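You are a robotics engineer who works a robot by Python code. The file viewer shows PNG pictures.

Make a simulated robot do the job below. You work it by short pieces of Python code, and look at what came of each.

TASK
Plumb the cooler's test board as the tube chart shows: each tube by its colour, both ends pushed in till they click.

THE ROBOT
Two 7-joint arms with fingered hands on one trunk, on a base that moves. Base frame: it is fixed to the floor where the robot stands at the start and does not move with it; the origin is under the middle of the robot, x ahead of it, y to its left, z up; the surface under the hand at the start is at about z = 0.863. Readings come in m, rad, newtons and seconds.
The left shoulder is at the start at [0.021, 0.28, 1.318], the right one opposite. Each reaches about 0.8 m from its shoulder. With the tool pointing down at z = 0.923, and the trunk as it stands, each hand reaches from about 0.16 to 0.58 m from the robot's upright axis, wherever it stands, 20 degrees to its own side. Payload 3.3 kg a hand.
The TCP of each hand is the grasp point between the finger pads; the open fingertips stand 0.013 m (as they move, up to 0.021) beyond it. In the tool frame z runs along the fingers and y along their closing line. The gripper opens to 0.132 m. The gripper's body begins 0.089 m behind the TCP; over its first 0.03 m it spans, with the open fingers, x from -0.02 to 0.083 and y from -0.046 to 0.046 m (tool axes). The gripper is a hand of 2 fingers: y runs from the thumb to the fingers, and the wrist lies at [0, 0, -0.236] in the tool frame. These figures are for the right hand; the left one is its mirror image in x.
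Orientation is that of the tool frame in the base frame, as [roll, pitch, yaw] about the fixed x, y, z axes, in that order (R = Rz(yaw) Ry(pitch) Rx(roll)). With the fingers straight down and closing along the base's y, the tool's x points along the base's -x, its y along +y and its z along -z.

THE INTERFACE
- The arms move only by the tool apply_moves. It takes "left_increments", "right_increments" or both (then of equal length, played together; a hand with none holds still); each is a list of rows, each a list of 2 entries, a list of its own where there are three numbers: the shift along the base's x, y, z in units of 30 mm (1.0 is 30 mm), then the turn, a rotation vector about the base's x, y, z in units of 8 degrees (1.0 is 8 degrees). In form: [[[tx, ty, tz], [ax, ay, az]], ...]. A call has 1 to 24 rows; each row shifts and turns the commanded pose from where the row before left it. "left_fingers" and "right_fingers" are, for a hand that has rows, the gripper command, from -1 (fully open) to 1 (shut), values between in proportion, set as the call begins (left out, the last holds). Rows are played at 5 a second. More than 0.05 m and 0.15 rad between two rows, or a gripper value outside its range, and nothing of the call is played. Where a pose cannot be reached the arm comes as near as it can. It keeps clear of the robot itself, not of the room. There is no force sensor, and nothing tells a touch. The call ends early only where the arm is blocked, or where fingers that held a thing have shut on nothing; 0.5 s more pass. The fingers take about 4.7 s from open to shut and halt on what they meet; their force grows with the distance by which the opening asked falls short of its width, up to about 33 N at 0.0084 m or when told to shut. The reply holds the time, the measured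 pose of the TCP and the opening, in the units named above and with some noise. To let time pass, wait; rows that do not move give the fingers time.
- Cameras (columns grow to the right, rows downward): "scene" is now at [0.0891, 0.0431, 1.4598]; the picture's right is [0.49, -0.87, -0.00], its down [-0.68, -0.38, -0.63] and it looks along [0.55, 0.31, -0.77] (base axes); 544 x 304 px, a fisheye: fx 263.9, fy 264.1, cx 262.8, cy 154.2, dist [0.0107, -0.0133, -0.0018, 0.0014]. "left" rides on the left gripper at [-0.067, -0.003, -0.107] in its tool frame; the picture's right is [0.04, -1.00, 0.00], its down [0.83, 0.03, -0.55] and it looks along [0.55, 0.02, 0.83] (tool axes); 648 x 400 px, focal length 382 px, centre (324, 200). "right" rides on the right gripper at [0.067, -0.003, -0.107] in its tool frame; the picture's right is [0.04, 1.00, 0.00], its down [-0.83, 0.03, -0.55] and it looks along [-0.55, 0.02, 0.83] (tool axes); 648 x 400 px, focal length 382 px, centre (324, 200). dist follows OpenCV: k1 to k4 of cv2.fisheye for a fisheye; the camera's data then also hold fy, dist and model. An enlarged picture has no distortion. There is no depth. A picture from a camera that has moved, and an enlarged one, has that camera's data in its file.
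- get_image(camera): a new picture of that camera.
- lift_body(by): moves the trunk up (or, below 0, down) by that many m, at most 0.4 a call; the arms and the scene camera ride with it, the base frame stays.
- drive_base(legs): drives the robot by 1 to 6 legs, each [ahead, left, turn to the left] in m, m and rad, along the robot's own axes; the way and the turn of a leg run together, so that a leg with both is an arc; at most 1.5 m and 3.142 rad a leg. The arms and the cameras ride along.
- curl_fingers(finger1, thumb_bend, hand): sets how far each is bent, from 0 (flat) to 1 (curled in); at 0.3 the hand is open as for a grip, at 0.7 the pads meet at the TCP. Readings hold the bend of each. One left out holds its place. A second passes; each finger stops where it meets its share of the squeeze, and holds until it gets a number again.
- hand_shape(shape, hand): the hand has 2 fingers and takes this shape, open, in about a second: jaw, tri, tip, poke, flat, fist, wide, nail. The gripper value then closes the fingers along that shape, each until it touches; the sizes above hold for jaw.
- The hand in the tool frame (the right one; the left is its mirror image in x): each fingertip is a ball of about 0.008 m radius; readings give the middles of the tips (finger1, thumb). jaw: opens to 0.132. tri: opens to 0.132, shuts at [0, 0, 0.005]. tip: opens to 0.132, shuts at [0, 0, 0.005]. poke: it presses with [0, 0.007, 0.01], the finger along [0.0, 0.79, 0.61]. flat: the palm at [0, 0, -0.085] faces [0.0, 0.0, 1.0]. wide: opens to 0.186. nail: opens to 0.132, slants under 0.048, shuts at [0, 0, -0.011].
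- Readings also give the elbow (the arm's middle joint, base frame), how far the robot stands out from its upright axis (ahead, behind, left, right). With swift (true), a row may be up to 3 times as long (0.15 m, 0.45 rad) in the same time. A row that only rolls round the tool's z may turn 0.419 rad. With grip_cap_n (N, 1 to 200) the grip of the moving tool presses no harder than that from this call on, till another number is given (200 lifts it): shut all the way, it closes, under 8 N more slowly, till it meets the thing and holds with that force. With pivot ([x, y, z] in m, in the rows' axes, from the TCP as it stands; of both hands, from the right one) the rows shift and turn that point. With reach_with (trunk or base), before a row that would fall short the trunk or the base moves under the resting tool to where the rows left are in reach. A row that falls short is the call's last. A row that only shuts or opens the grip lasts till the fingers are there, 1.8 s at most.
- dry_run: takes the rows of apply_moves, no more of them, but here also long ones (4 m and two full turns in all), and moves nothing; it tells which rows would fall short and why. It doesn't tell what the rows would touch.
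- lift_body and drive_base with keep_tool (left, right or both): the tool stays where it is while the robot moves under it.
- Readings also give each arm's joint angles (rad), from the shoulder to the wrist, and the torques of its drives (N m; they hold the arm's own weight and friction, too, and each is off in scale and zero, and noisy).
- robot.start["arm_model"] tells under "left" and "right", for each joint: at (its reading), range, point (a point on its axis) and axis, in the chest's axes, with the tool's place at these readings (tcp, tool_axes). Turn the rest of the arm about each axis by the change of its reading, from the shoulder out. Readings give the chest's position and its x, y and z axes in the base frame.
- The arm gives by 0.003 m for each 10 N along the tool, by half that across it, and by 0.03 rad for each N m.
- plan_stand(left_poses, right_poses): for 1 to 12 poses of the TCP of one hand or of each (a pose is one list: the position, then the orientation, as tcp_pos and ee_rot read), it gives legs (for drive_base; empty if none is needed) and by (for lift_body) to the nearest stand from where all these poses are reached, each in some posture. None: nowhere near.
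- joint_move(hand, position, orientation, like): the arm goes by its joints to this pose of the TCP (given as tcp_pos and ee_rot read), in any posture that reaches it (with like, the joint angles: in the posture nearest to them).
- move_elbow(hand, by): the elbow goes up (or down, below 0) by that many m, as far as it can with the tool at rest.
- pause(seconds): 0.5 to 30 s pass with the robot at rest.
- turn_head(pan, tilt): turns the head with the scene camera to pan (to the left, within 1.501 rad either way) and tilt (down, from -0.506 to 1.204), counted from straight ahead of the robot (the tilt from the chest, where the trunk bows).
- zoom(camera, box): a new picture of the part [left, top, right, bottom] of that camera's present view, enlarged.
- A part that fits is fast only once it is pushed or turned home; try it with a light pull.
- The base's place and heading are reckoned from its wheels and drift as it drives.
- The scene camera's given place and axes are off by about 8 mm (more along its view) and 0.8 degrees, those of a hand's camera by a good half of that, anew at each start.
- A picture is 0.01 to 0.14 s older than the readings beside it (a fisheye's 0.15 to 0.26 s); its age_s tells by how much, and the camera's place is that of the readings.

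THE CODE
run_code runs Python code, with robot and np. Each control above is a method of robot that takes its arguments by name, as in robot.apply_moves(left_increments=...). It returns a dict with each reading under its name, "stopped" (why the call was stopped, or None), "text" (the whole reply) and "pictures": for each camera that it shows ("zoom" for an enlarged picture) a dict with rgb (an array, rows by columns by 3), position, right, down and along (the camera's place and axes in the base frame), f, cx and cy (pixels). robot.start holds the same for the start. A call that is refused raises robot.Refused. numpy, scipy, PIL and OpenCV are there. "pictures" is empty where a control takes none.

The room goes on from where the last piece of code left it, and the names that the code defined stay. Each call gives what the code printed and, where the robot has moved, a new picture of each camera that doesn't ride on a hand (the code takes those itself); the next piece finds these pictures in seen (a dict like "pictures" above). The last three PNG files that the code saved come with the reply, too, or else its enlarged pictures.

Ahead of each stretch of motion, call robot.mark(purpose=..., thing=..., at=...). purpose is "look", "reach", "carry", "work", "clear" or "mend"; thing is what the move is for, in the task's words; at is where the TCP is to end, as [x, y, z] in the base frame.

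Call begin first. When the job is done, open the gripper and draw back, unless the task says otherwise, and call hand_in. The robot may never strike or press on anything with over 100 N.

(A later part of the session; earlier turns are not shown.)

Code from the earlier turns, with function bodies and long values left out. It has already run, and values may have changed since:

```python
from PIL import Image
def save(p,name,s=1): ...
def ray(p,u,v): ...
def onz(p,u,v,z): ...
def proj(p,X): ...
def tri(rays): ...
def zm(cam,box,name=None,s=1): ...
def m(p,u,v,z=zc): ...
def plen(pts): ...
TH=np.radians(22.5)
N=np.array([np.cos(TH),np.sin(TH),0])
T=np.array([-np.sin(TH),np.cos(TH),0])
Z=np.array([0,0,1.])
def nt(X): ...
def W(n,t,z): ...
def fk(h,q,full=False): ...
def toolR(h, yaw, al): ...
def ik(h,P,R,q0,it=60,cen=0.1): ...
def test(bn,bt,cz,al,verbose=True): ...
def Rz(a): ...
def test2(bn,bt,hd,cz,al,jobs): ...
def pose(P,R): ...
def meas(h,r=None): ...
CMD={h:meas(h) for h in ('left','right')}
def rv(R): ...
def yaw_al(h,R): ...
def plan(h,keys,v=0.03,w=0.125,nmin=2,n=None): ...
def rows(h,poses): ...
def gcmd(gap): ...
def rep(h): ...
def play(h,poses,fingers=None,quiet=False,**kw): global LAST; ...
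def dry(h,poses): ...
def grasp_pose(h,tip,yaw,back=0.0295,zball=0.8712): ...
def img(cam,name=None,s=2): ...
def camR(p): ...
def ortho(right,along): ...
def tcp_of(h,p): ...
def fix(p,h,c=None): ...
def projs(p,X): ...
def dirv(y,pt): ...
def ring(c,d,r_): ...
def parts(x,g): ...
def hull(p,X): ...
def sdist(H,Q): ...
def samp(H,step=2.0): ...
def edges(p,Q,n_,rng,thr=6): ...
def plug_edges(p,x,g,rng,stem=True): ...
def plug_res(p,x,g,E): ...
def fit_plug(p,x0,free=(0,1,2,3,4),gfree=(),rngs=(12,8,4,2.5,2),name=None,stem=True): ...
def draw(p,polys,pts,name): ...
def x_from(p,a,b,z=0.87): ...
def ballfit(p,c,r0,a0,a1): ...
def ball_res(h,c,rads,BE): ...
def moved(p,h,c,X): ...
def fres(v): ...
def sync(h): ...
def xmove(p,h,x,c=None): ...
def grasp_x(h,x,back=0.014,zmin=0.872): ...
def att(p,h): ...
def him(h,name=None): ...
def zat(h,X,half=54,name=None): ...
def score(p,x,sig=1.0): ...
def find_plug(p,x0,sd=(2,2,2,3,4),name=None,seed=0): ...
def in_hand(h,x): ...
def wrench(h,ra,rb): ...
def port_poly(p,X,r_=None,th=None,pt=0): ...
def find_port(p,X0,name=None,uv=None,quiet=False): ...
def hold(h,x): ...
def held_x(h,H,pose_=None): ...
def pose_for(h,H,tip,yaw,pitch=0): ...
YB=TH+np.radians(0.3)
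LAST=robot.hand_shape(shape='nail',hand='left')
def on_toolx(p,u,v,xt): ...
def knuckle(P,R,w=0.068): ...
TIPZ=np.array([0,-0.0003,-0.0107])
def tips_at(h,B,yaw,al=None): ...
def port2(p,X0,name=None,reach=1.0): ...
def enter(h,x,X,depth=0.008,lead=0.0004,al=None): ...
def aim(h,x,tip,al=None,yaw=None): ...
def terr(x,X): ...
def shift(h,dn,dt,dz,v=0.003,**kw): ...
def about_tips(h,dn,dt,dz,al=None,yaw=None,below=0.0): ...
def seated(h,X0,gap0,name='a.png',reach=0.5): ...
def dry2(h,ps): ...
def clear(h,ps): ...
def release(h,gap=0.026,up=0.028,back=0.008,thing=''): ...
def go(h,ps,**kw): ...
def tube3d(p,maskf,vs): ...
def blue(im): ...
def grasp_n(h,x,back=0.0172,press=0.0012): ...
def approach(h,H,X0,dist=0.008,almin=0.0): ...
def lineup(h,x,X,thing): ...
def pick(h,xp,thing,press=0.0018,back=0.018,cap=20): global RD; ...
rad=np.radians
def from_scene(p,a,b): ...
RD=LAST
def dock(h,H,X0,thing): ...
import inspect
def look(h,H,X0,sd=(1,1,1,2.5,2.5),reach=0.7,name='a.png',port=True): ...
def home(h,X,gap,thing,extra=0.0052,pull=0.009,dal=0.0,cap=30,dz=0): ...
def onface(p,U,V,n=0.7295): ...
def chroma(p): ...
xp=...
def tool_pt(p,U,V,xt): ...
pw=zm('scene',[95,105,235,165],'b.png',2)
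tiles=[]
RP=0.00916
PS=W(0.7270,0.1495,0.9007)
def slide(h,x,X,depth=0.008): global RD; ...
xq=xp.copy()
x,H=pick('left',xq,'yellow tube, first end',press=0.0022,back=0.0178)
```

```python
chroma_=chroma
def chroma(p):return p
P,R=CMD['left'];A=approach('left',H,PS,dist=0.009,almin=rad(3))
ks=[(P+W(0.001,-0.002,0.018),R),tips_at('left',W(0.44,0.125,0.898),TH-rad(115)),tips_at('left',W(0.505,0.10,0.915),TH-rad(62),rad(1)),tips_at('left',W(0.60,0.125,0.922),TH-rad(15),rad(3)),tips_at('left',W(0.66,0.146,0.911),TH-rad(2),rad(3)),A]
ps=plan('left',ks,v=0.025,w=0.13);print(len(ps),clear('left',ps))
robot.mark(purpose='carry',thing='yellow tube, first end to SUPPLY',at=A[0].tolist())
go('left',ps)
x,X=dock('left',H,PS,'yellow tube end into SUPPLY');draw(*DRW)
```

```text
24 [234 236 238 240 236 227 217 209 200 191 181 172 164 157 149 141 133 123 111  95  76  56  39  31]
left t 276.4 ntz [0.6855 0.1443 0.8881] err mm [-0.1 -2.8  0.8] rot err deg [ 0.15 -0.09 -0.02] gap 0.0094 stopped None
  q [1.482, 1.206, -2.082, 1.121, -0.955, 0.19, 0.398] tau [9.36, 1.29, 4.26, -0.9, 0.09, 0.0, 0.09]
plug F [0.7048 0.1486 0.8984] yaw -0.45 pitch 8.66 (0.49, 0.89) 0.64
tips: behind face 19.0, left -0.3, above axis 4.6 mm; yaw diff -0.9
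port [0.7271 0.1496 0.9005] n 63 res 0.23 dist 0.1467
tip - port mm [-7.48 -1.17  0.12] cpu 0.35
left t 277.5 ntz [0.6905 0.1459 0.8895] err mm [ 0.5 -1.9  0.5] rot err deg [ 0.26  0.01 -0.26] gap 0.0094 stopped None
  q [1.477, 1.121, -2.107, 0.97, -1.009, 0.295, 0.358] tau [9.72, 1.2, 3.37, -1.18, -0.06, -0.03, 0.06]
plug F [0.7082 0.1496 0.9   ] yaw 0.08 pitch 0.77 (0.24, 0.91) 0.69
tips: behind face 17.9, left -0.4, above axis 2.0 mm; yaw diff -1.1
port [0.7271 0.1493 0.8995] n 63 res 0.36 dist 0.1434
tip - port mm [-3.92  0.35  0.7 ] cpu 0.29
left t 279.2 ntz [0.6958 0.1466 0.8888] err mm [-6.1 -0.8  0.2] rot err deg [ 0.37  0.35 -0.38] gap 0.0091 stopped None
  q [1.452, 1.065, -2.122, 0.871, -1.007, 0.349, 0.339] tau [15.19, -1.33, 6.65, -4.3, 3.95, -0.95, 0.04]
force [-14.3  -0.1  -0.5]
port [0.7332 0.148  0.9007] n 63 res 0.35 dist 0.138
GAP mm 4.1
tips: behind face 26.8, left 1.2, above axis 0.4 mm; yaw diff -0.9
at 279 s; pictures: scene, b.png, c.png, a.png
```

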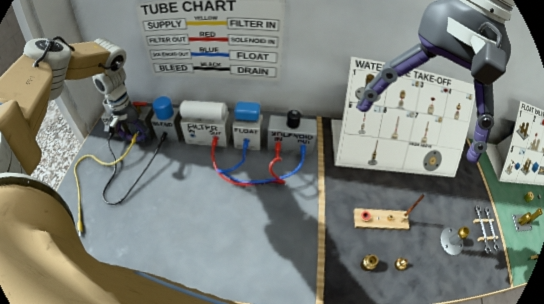

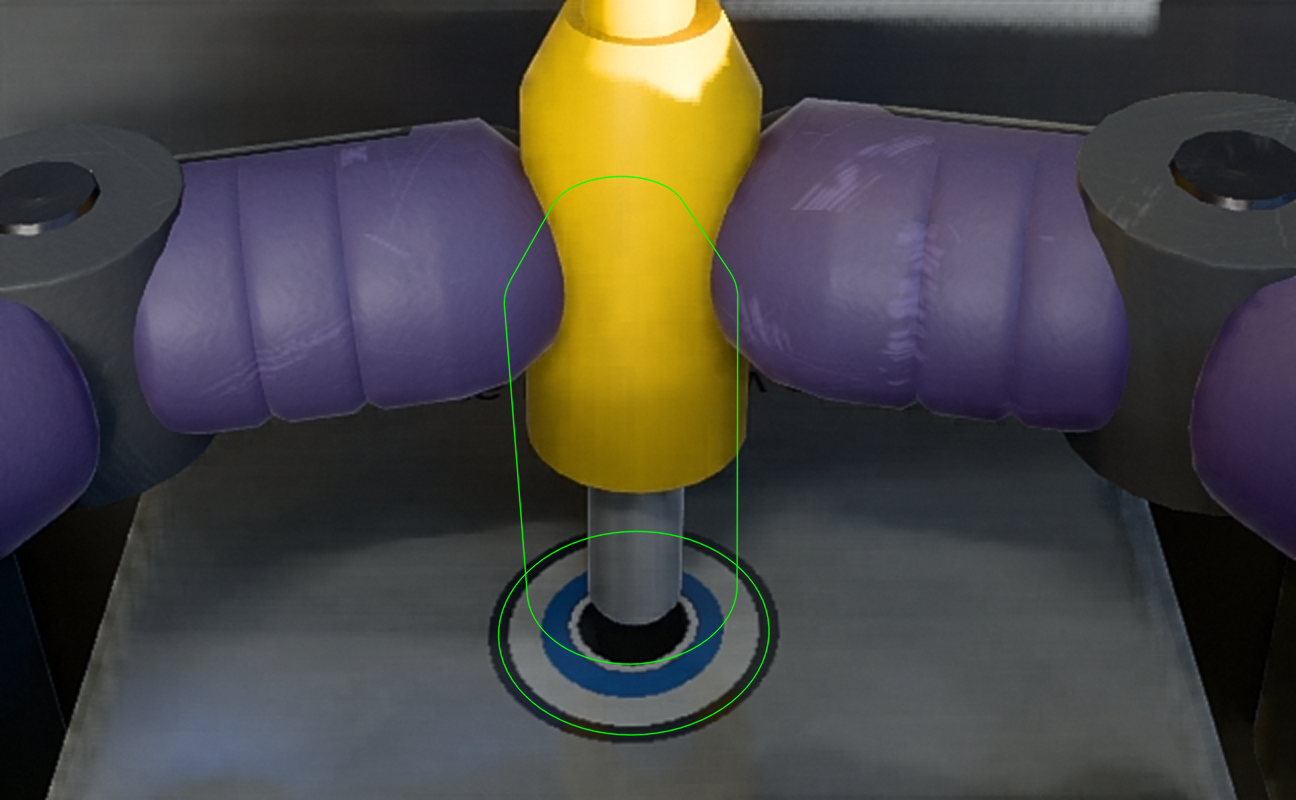

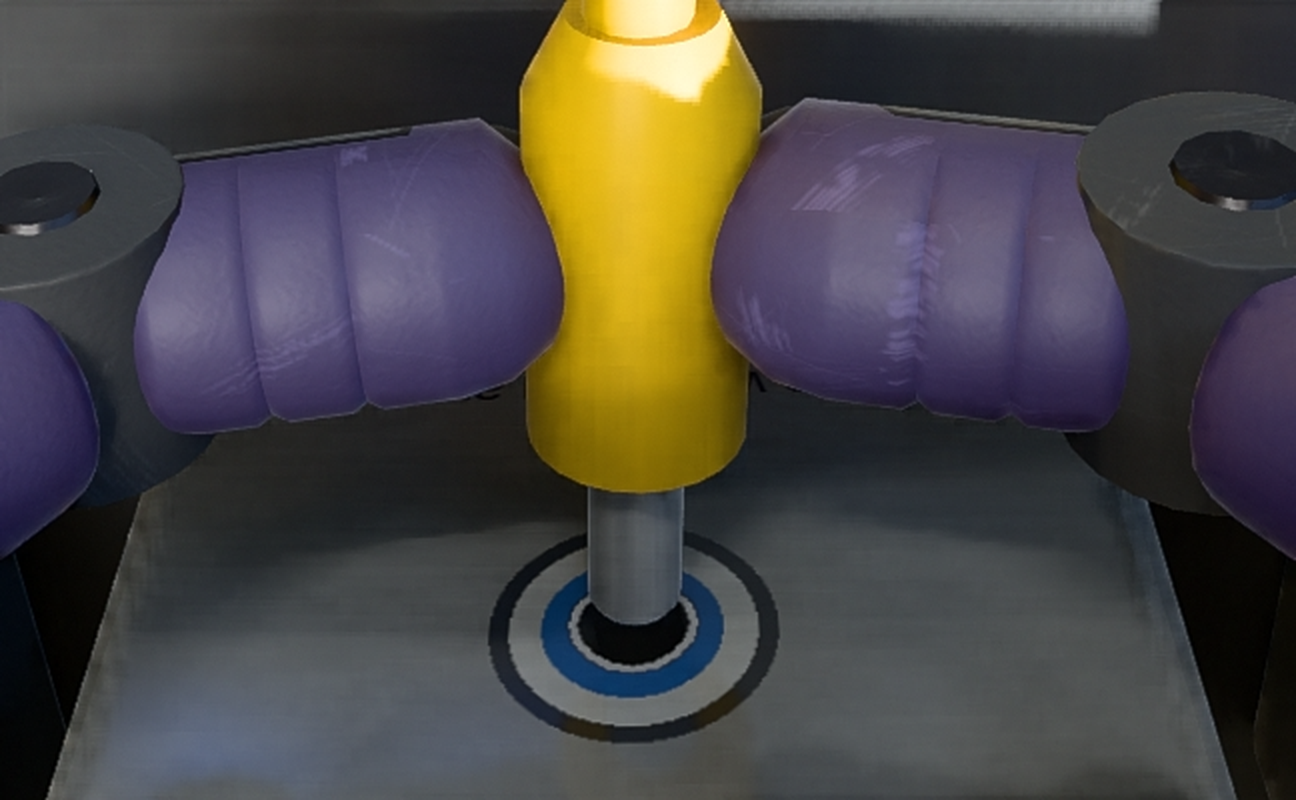

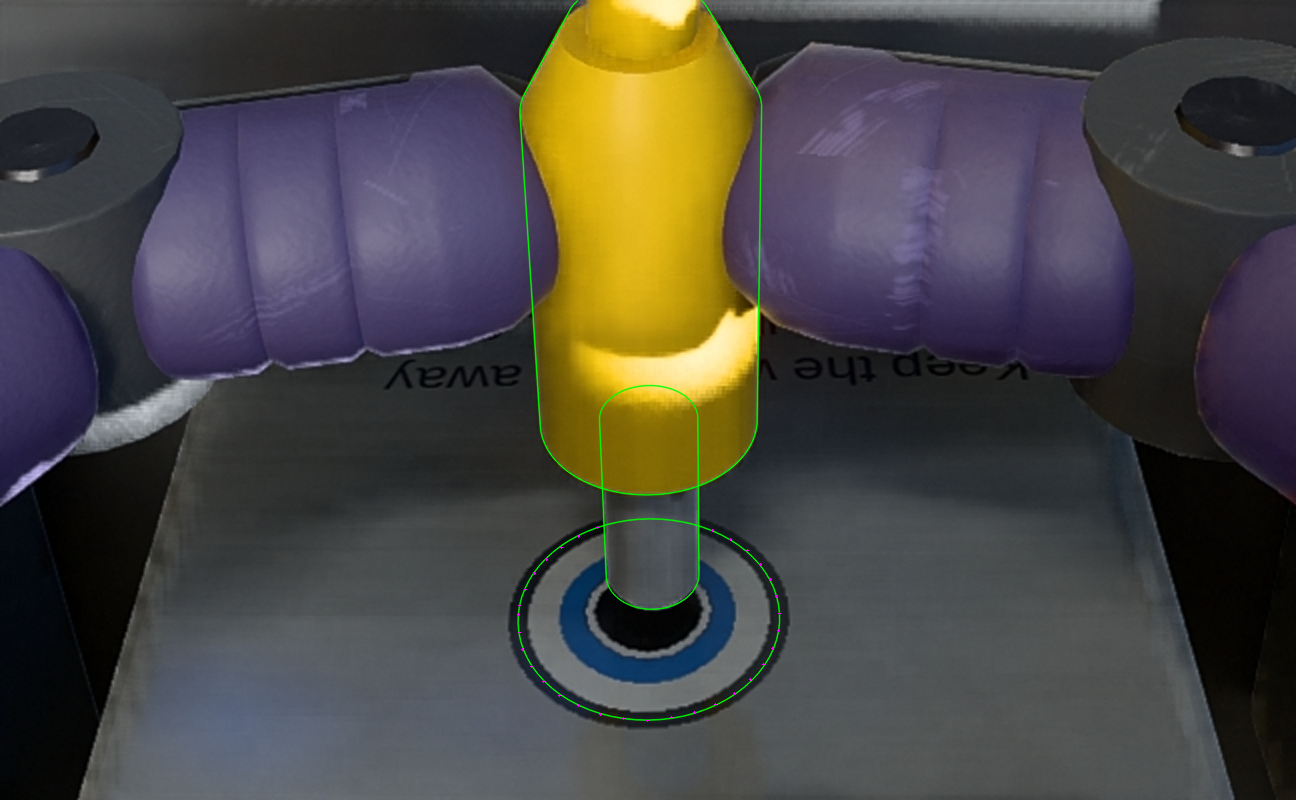

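```python
xg=np.r_[W(0.7170,0.1483,0.8995),YB-0.02,-0.02]
x,X=look('left',hold('left',xg),X,reach=0.3);vd=X-PLK['position'];vd/=np.linalg.norm(vd);e=terr(x,X)
BIAS=nt(vd)*(-e[0]/(vd@N));print('bias mm',BIAS*1000,'true err',(e+BIAS)*1000)
d0=DRW;H=hold('left',x)
robot.mark(purpose='mend',thing='yellow tube end into SUPPLY',at=(CMD['left'][0]+W(0,0,0.002)).tolist())
P,R=CMD['left'];play('left',plan('left',[(P+W(-0.0075,0,0),R),(P+W(-0.0088,0,0.0018),R)],v=0.004))
x,X=look('left',H,X-N*0.006,reach=0.4);print('true err',(terr(x,X)+BIAS)*1000);draw(*DRW);draw(*d0[:3],'b.png')
```

```text
plug F [0.7163 0.1485 0.899 ] yaw -1.74 pitch 3.79 (0.23, 0.96) 0.7
tips: behind face 13.9, left 0.0, above axis 2.7 mm; yaw diff -2.9
port [0.7332 0.148  0.9007] n 63 res 0.38 dist 0.138
tip - port mm [-1.92  0.08 -0.7 ] cpu 0.24
bias mm [ 1.9176 -0.0702 -1.7879] true err [ 0.      0.0057 -2.483 ]
left t 280.7 ntz [0.6928 0.147  0.8917] err mm [-0.3 -0.5  1.3] rot err deg [ 0.27 -0.11 -0.32] gap 0.0091 stopped None
  q [1.473, 1.105, -2.105, 0.941, -1.014, 0.307, 0.349] tau [9.71, 0.76, 3.41, -1.86, -0.13, 0.18, 0.01]
plug F [0.7086 0.1486 0.9006] yaw -1.4 pitch 3.58 (0.25, 0.91) 0.7
tips: behind face 14.9, left 0.0, above axis 3.0 mm; yaw diff -2.6
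port [0.7263 0.1486 0.9001] n 63 res 0.37 dist 0.1411
tip - port mm [-2.7  -0.41  1.45] cpu 0.22
true err [-0.78   -0.4766 -0.34  ]
at 281 s; pictures: scene, a.png, b.png
```

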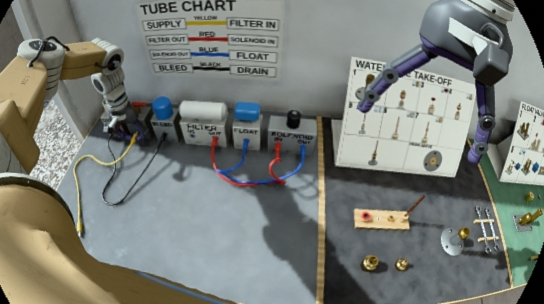

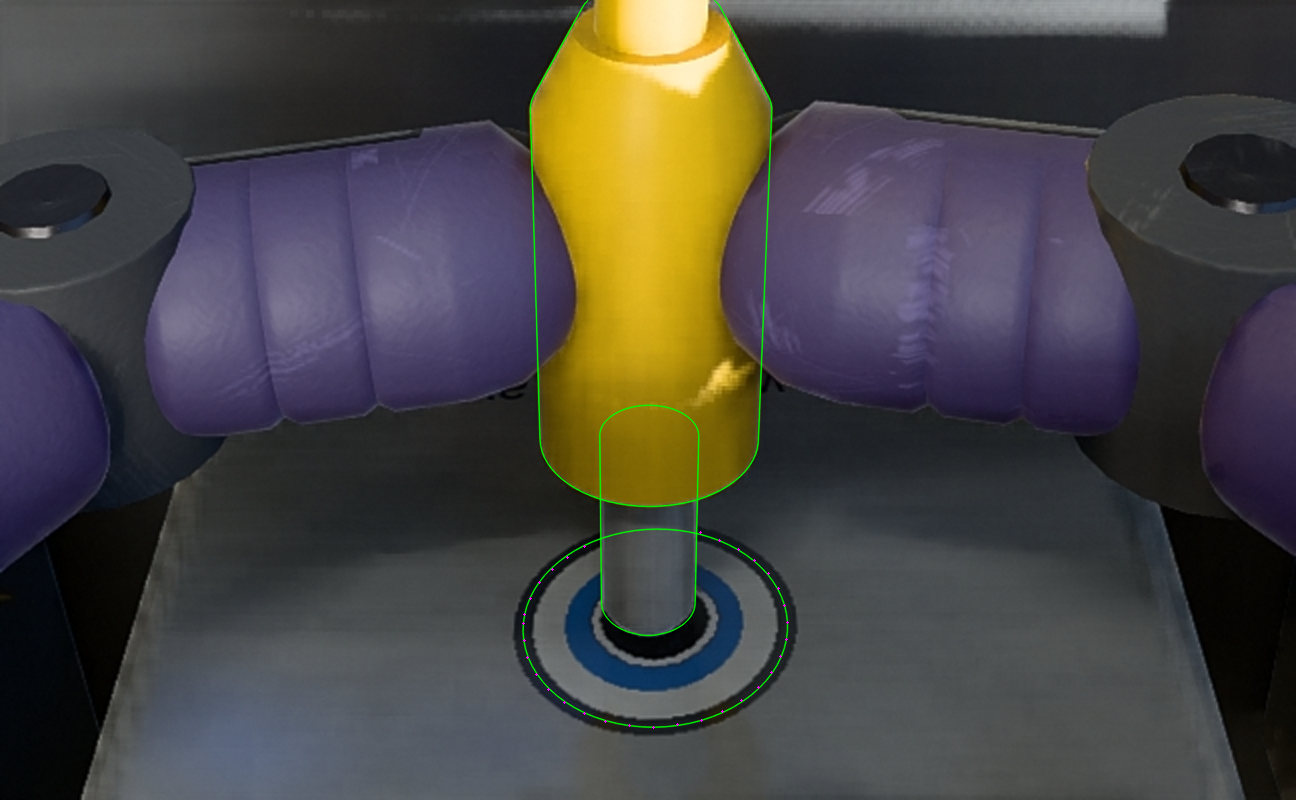

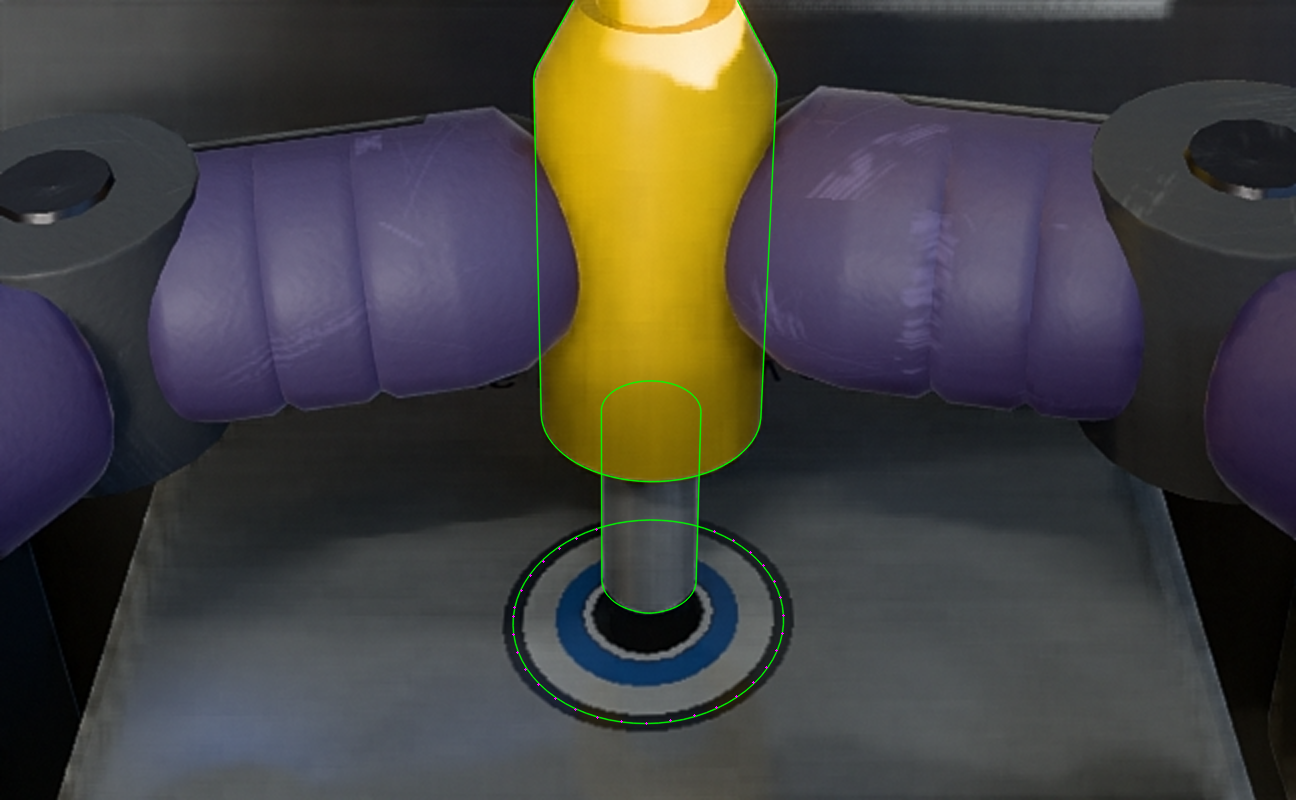

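```python
xb=x.copy();xb[:3]+=W(*BIAS)-Z*0.0002
robot.mark(purpose='work',thing='yellow tube end into SUPPLY',at=(CMD['left'][0]+N*0.016).tolist())
RP=0.00898
x,X=slide('left',xb,X)
F=wrench('left',RD,LAST)
if F[0]>-5 and 0.005<GAP<0.0105 and not LAST['stopped']:
    x,X=home('left',X,GAP,'yellow tube end in SUPPLY',dal=3,cap=27,pull=0.0098,dz=-0.0003)
```

```text
left t 282.1 ntz [0.7005 0.1463 0.8926] err mm [-1.4 -1.7  0.3] rot err deg [ 0.09  0.12 -0.26] gap 0.009 stopped None
  q [1.461, 1.065, -2.119, 0.866, -1.014, 0.351, 0.33] tau [11.49, 0.48, 4.06, -2.43, 1.23, -0.31, 0.04]
force [-5.  -0.6  1.4]
port [0.7272 0.1485 0.9037] n 58 res 0.36 dist 0.1343
GAP mm 3.9
tips: behind face 21.0, left 1.1, above axis 1.1 mm; yaw diff -0.9
at 282 s; pictures: scene, b.png, c.png
```

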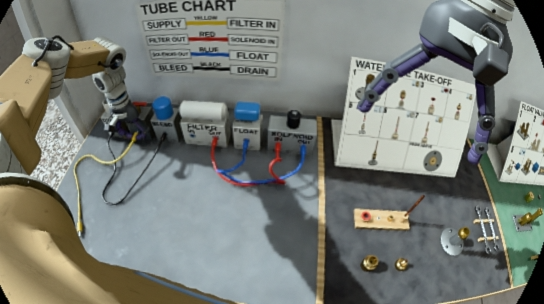

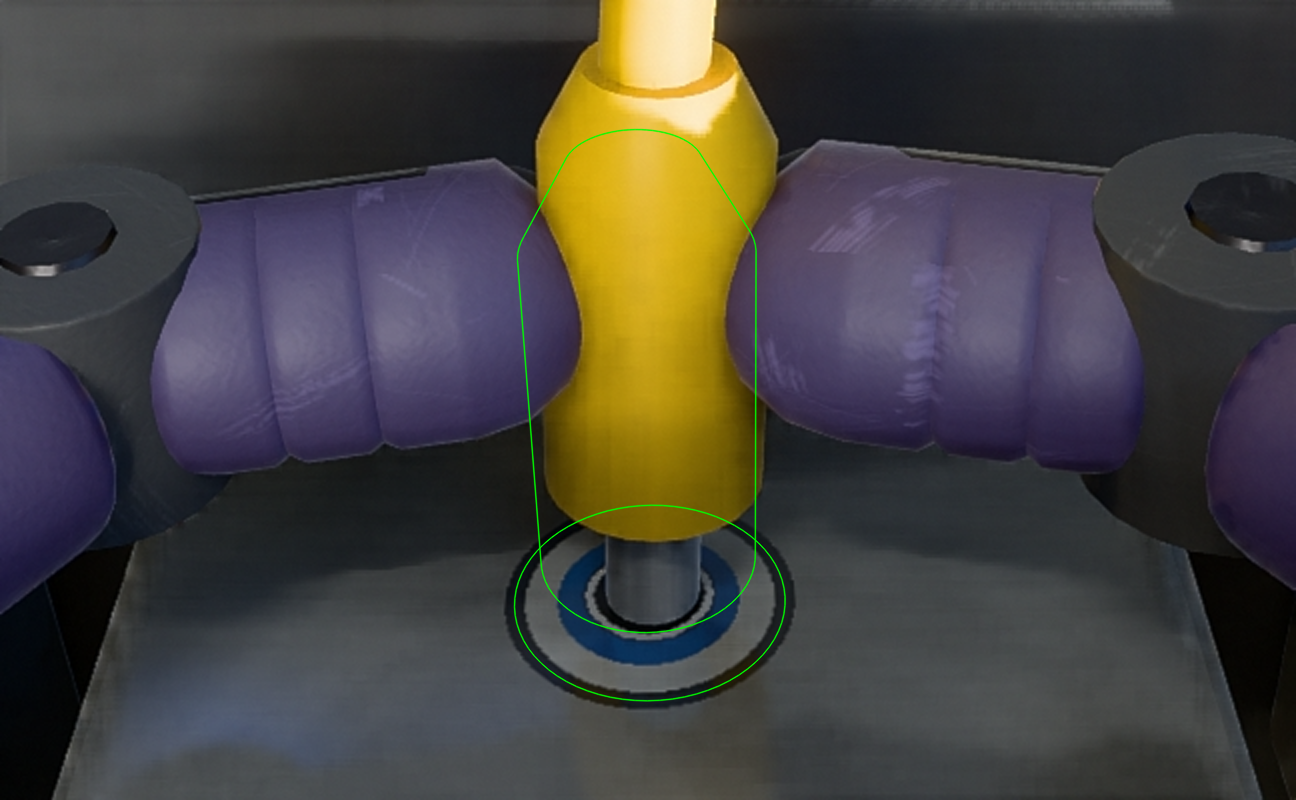

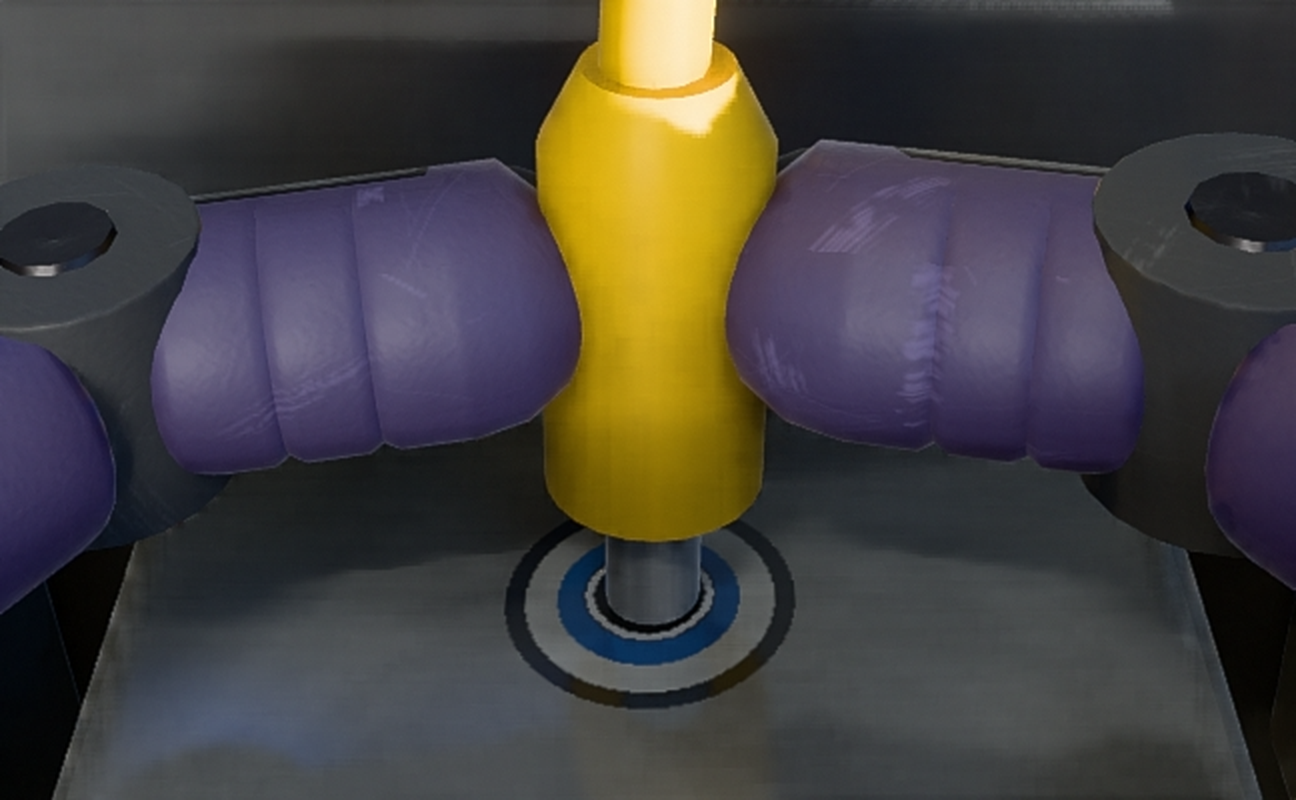

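```python
src=inspect.getsource(seated).replace("im=gaussian_filter(np.sqrt(np.asarray(p['rgb'],float)+5),(0.7,0.7,0))","im=gaussian_filter(yel(p),(0.7,0.7,0))")
def yel(p):
    a=np.asarray(p['rgb'],float);y=np.maximum((a[...,0]+a[...,1])/2-a[...,2],0);return np.stack([y]*3,-1)
seated_=seated;exec(src)
x,X=seated('left',X,0.010,name='b.png')
if 0.009<GAP<0.0128:
    P,R=CMD['left'];y,a=yaw_al('left',R);B=P+R@TIPZ
    robot.mark(purpose='work',thing='push yellow tube end in SUPPLY home',at=(P+N*GAP).tolist())
    ks=[tips_at('left',B+W(0.002,-0.0007,0.0006),y+rad(1.5),a),tips_at('left',B+W(0.008,-0.0007,0.0006),y+rad(1.5),a),tips_at('left',B+W(GAP+0.0032,-0.0007,0.0003),y+rad(1.2),a+rad(2))]
    play('left',plan('left',ks,v=0.0028),fingers=1,grip_cap_n=28);print('PUSH',wrench('left',RD,LAST))
    x,X=seated('left',X+N*0.003,0.001)
```

```text
port [0.7272 0.1485 0.9037] n 58 res 0.34 dist 0.1343
GAP mm 11.7
tips: behind face 13.2, left 1.1, above axis 1.0 mm; yaw diff -0.9
left t 284.0 ntz [0.7106 0.1465 0.8934] err mm [-6.6 -0.7  0.8] rot err deg [0.25 0.35 0.15] gap 0.008 stopped None
  q [1.442, 1.035, -2.107, 0.805, -0.997, 0.365, 0.344] tau [15.22, -0.8, 6.68, -4.35, 4.35, -1.03, 0.09]
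PUSH [-16.2  -0.8   1.8]
port [0.7303 0.1482 0.9032] n 38 res 0.18 dist 0.1271
GAP mm 0.2
tips: behind face 13.0, left -0.8, above axis 1.9 mm; yaw diff -2.1
at 284 s; pictures: scene, b.png, a.png, c.png
```

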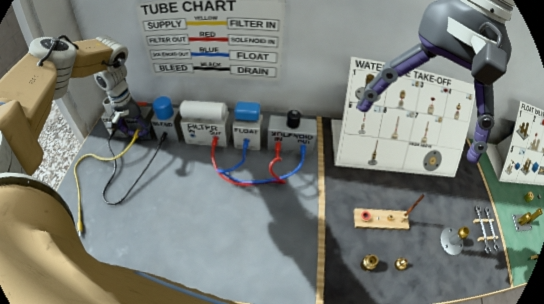

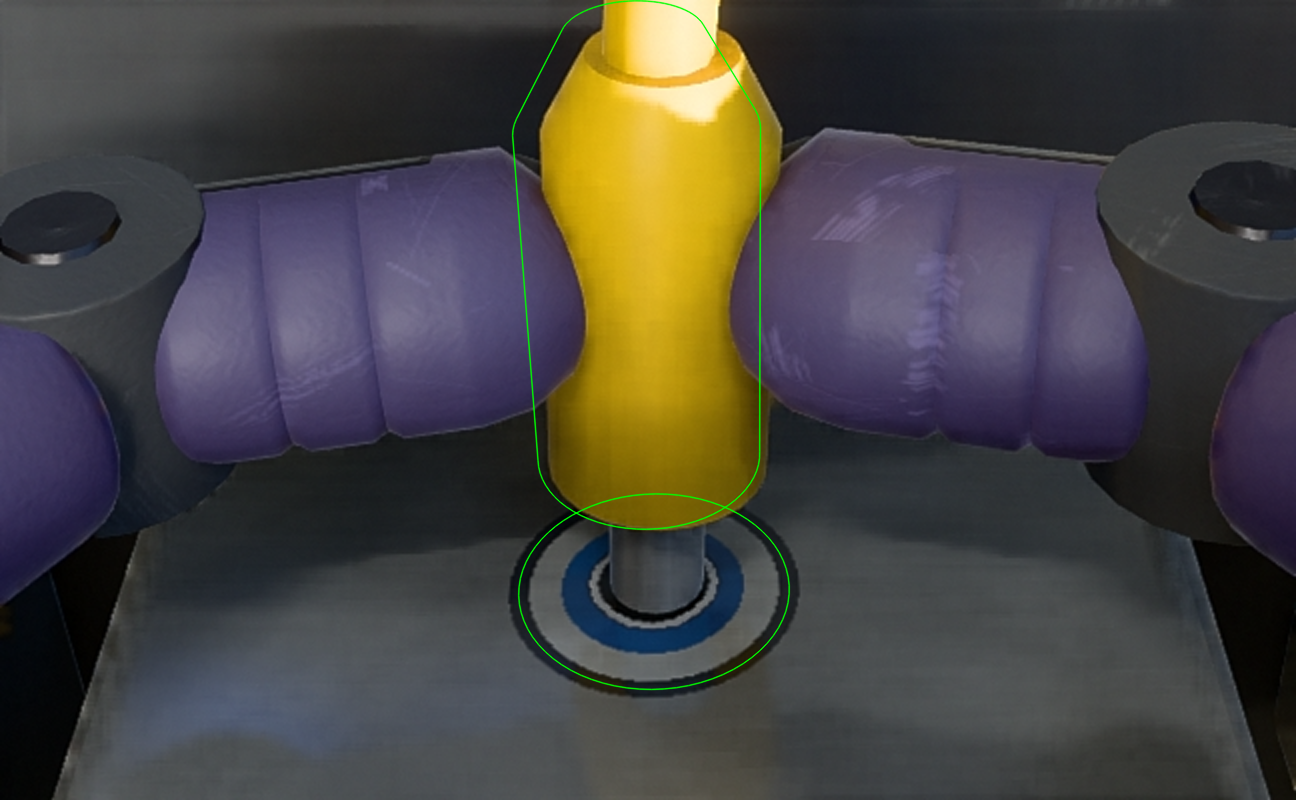

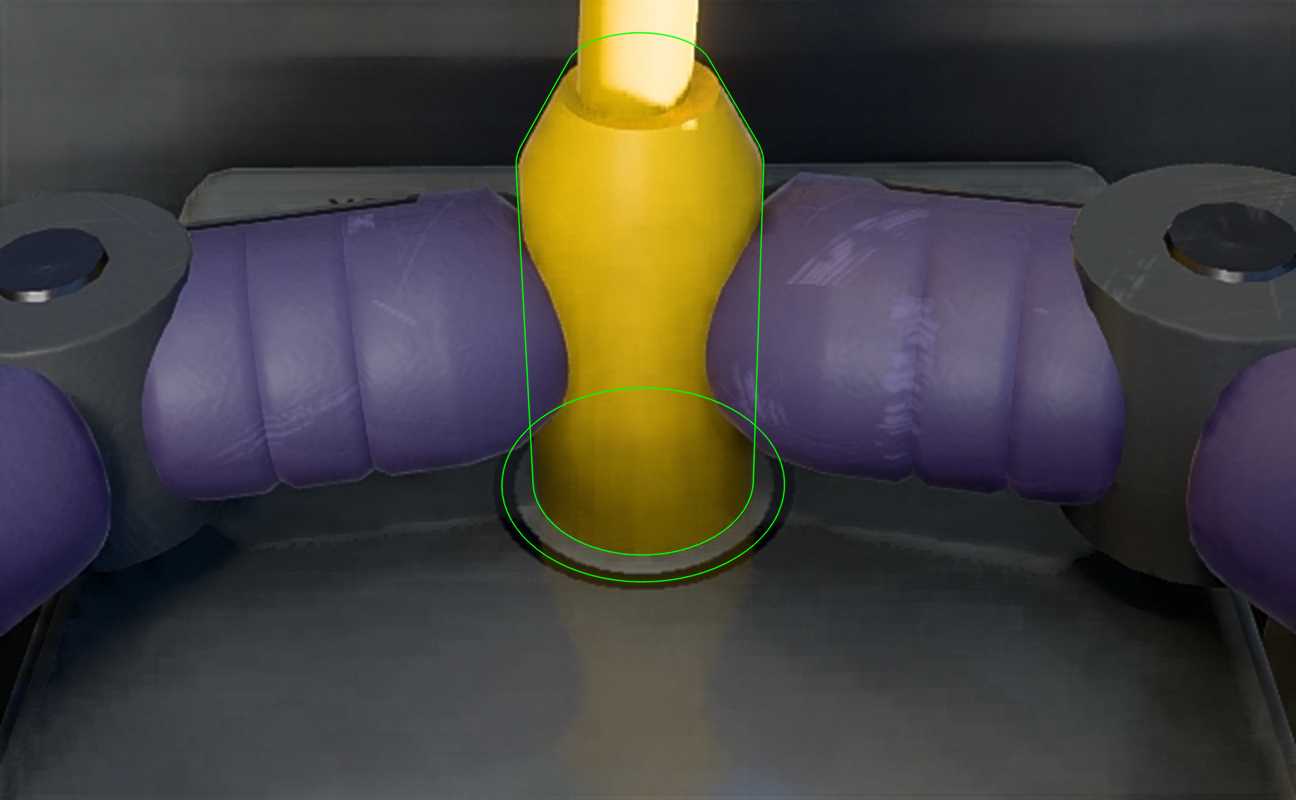

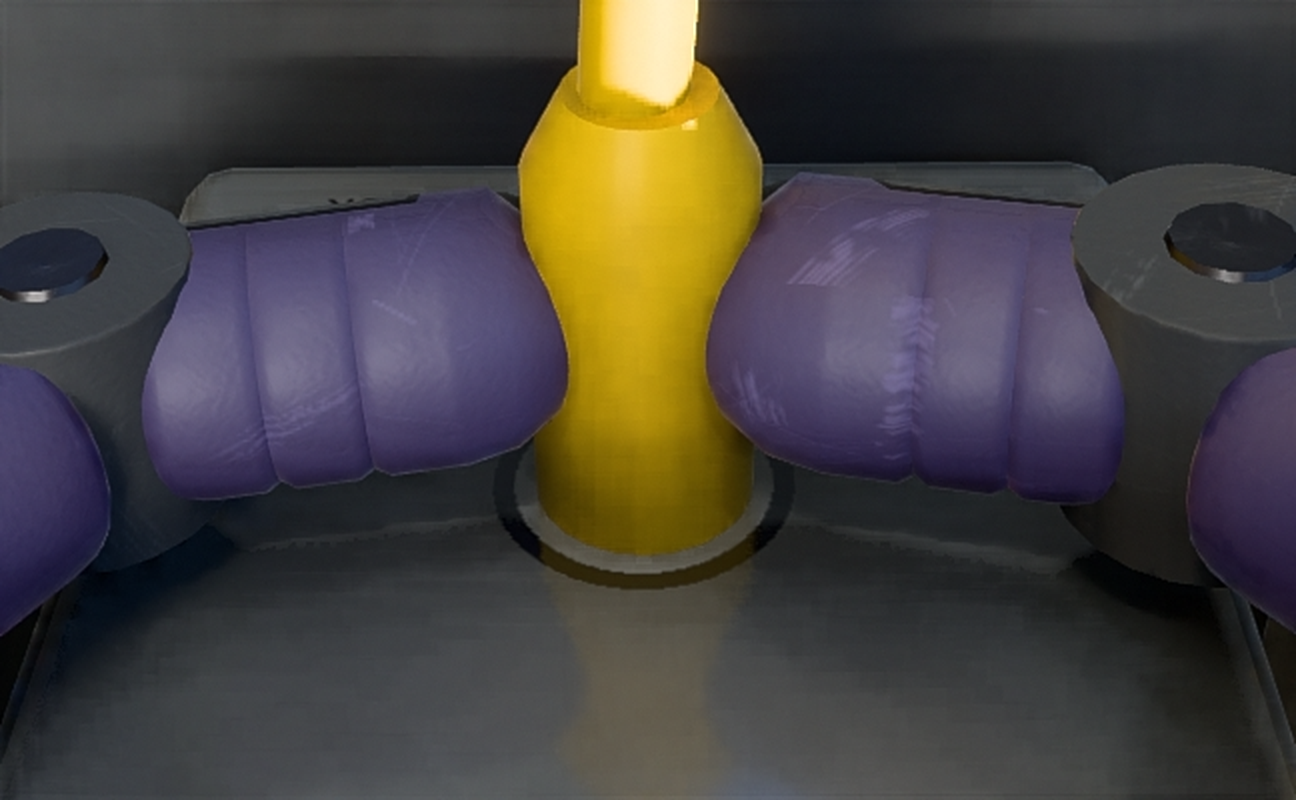

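```python
robot.mark(purpose='work',thing='light pull on yellow tube end in SUPPLY',at=(CMD['left'][0]-N*0.0112).tolist())
shift('left',-0.0112,0,0,v=0.004);print('PULL',wrench('left',RD,LAST))
x,X=seated('left',X-N*0.009,0.001)
pw=zm('scene',[50,120,200,270],'b.png',2)
ps_=zm('scene',[60,200,110,250],'a.png',2)
```

```text
left t 285.3 ntz [0.7099 0.1453 0.8932] err mm [ 4.  -2.   0.6] rot err deg [0.21 0.   0.09] gap 0.0079 stopped None
  q [1.463, 1.093, -2.079, 0.908, -1.0, 0.298, 0.365] tau [8.45, 1.19, 2.99, 0.79, -1.87, 1.28, 0.02]
PULL [ 7.3  3.1 -2.4]
port [0.721  0.149  0.9024] n 43 res 0.23 dist 0.129
GAP mm 0.4
tips: behind face 14.7, left -1.6, above axis 2.7 mm; yaw diff -2.1
at 285 s; pictures: scene, c.png, b.png, a.png
```

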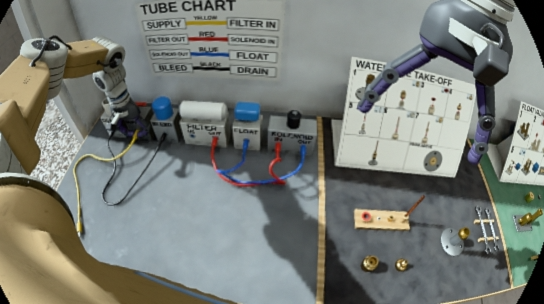

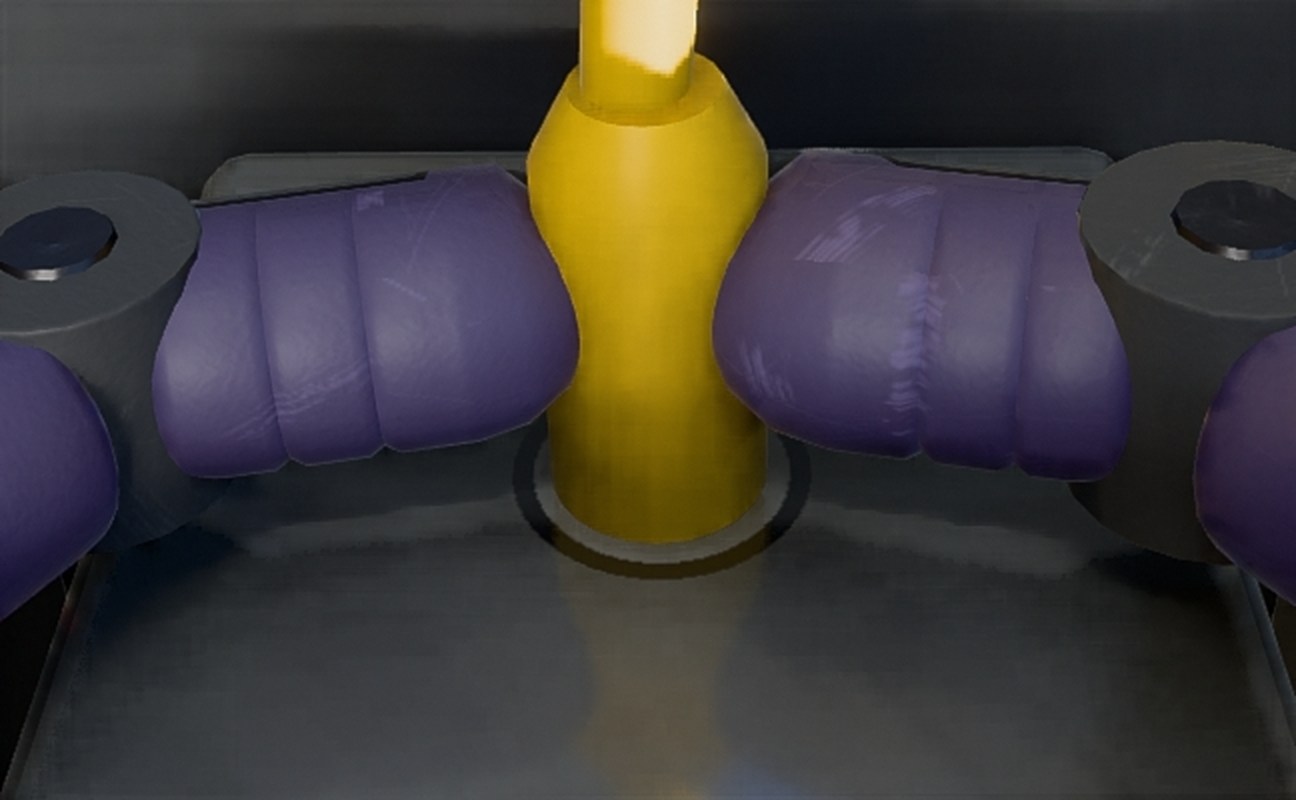

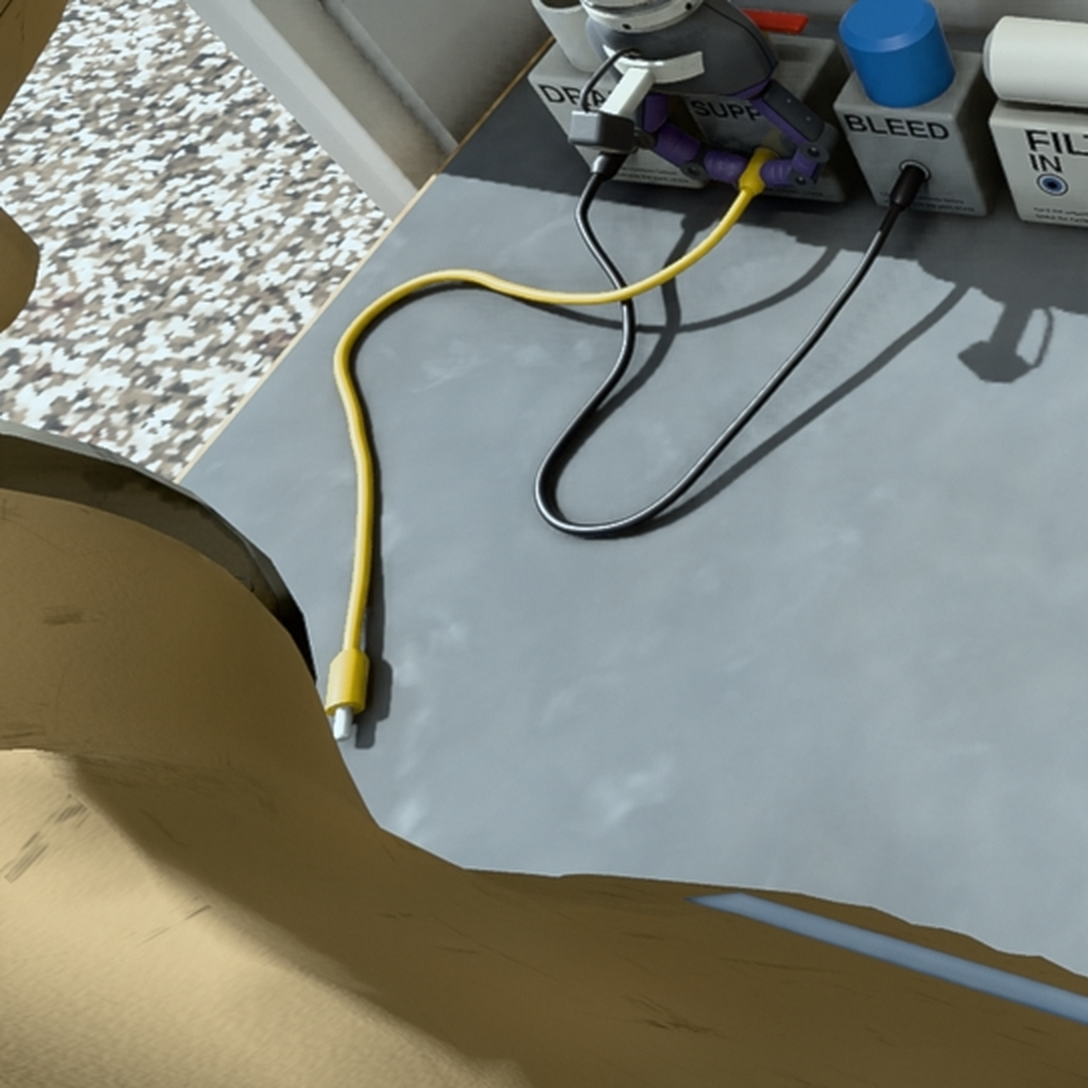

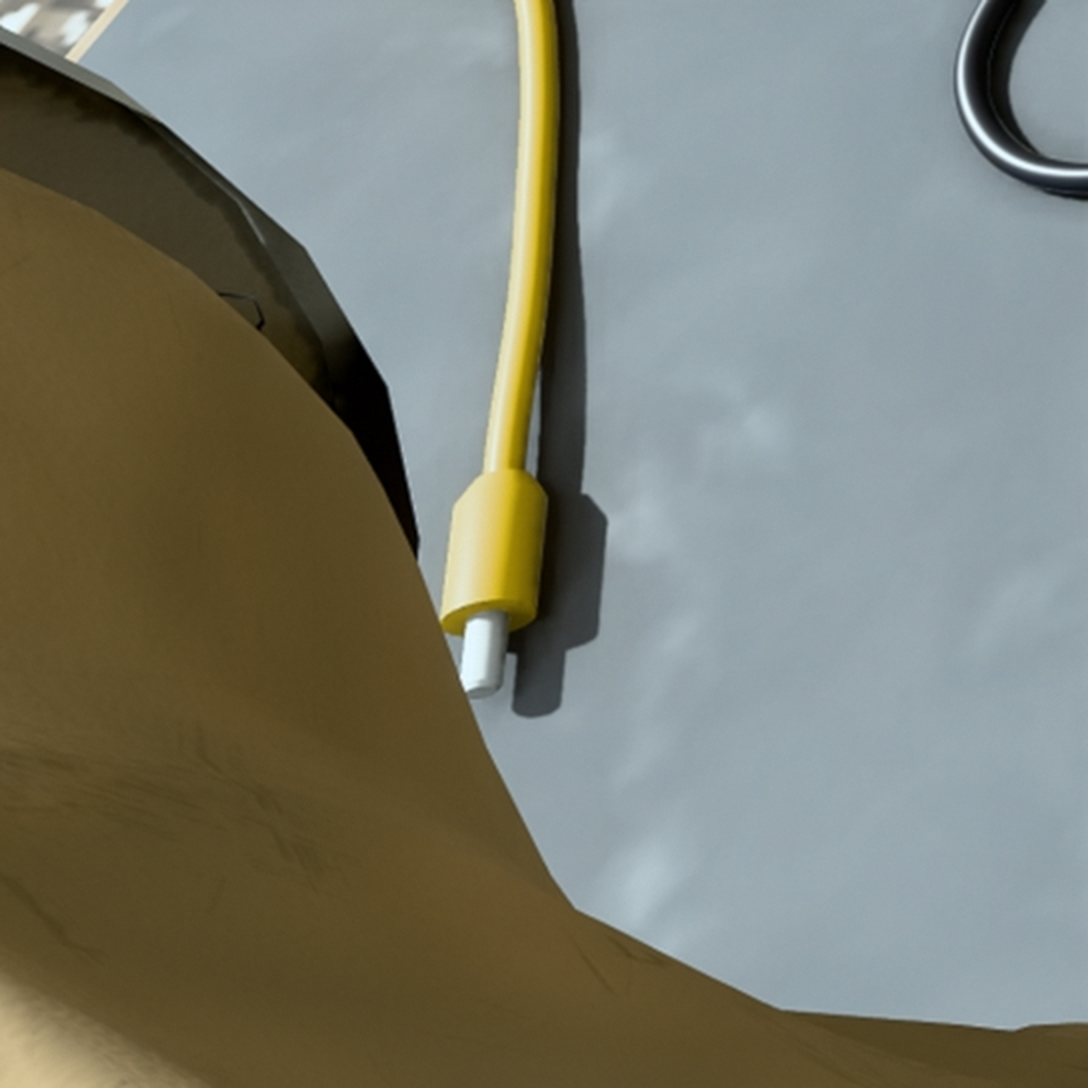

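```python
xY1=from_scene(ps_,(481,690),(504,476));xY1[:3]+=W(-0.002,-0.017,-0.0025);AL=0.
G=grasp_n('left',xY1)
k1=[tips_at('left',W(0.70,0.148,0.94),TH,rad(2)),tips_at('left',W(0.62,0.16,0.962),TH-rad(30),rad(2)),tips_at('left',W(0.48,0.195,0.94),TH-rad(105),rad(1)),(G[0]+Z*0.030,G[1]),G]
k2=[(G[0]+Z*0.016,G[1]),tips_at('left',W(0.42,0.135,0.902),TH-rad(112)),tips_at('left',W(0.475,0.035,0.922),TH-rad(60)),tips_at('left',W(0.575,-0.018,0.922),TH-rad(18),rad(3)),tips_at('left',W(0.685,-0.034,0.903),TH,rad(4))]
ps=plan('left',k1+k2,v=0.03,w=0.147);st=int(np.ceil(len(ps)/24));r=robot.dry_run(left_increments=rows('left',ps[::-1][::st][::-1]));print(r['text'])
if 'every row is in reach' in r['text']:
    release('left',gap=0.027,up=0.036,back=0.010,thing='yellow tube end in SUPPLY')
    if not LAST['stopped']:
        him('left','b.png')
        robot.mark(purpose='reach',thing='yellow tube, second end',at=G[0].tolist())
        go('left',plan('left',k1[1:4],v=0.03,w=0.147))
        p=zat('left',xY1[:3]-dirv(*xY1[3:])*0.008,100);xp=find_plug(p,xY1,sd=(2.5,2.5,1.5,2,1.5),name='a.png')
```

```text
[0.3884 0.2267 0.87  ] 210.17032039746763 (0.57, 0.72)
every row is in reach
left fingertips at the last pose, as now bent (base frame): [[0.65, 0.218, 0.905], [0.641, 0.239, 0.906]]
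left t 288.3 ntz [0.6964 0.1455 0.9296] err mm [ 0.4 -1.8  1. ] rot err deg [ 0.2   0.06 -0.02] gap 0.0277 stopped None
  q [1.595, 1.196, -2.053, 1.065, -1.127, 0.208, 0.358] tau [8.84, -0.01, 4.12, -0.85, 0.1, 0.19, -0.01]
left t 292.8 ntz [0.3996 0.2158 0.8874] err mm [-1.5 -2.8  1.8] rot err deg [-0.13 -0.07 -0.33] gap 0.0277 stopped None
  q [1.466, 2.143, -2.138, 1.958, -0.925, -0.178, -2.487] tau [-2.68, 1.43, 4.97, 1.12, 0.02, 0.08, 0.06]
plug F [0.3839 0.2081 0.8685] yaw-TH -149.27 pitch -0.04 (0.25, 0.98) [0.96, 0.96, 0.96]
at 293 s; pictures: scene, b.png, a.png
```

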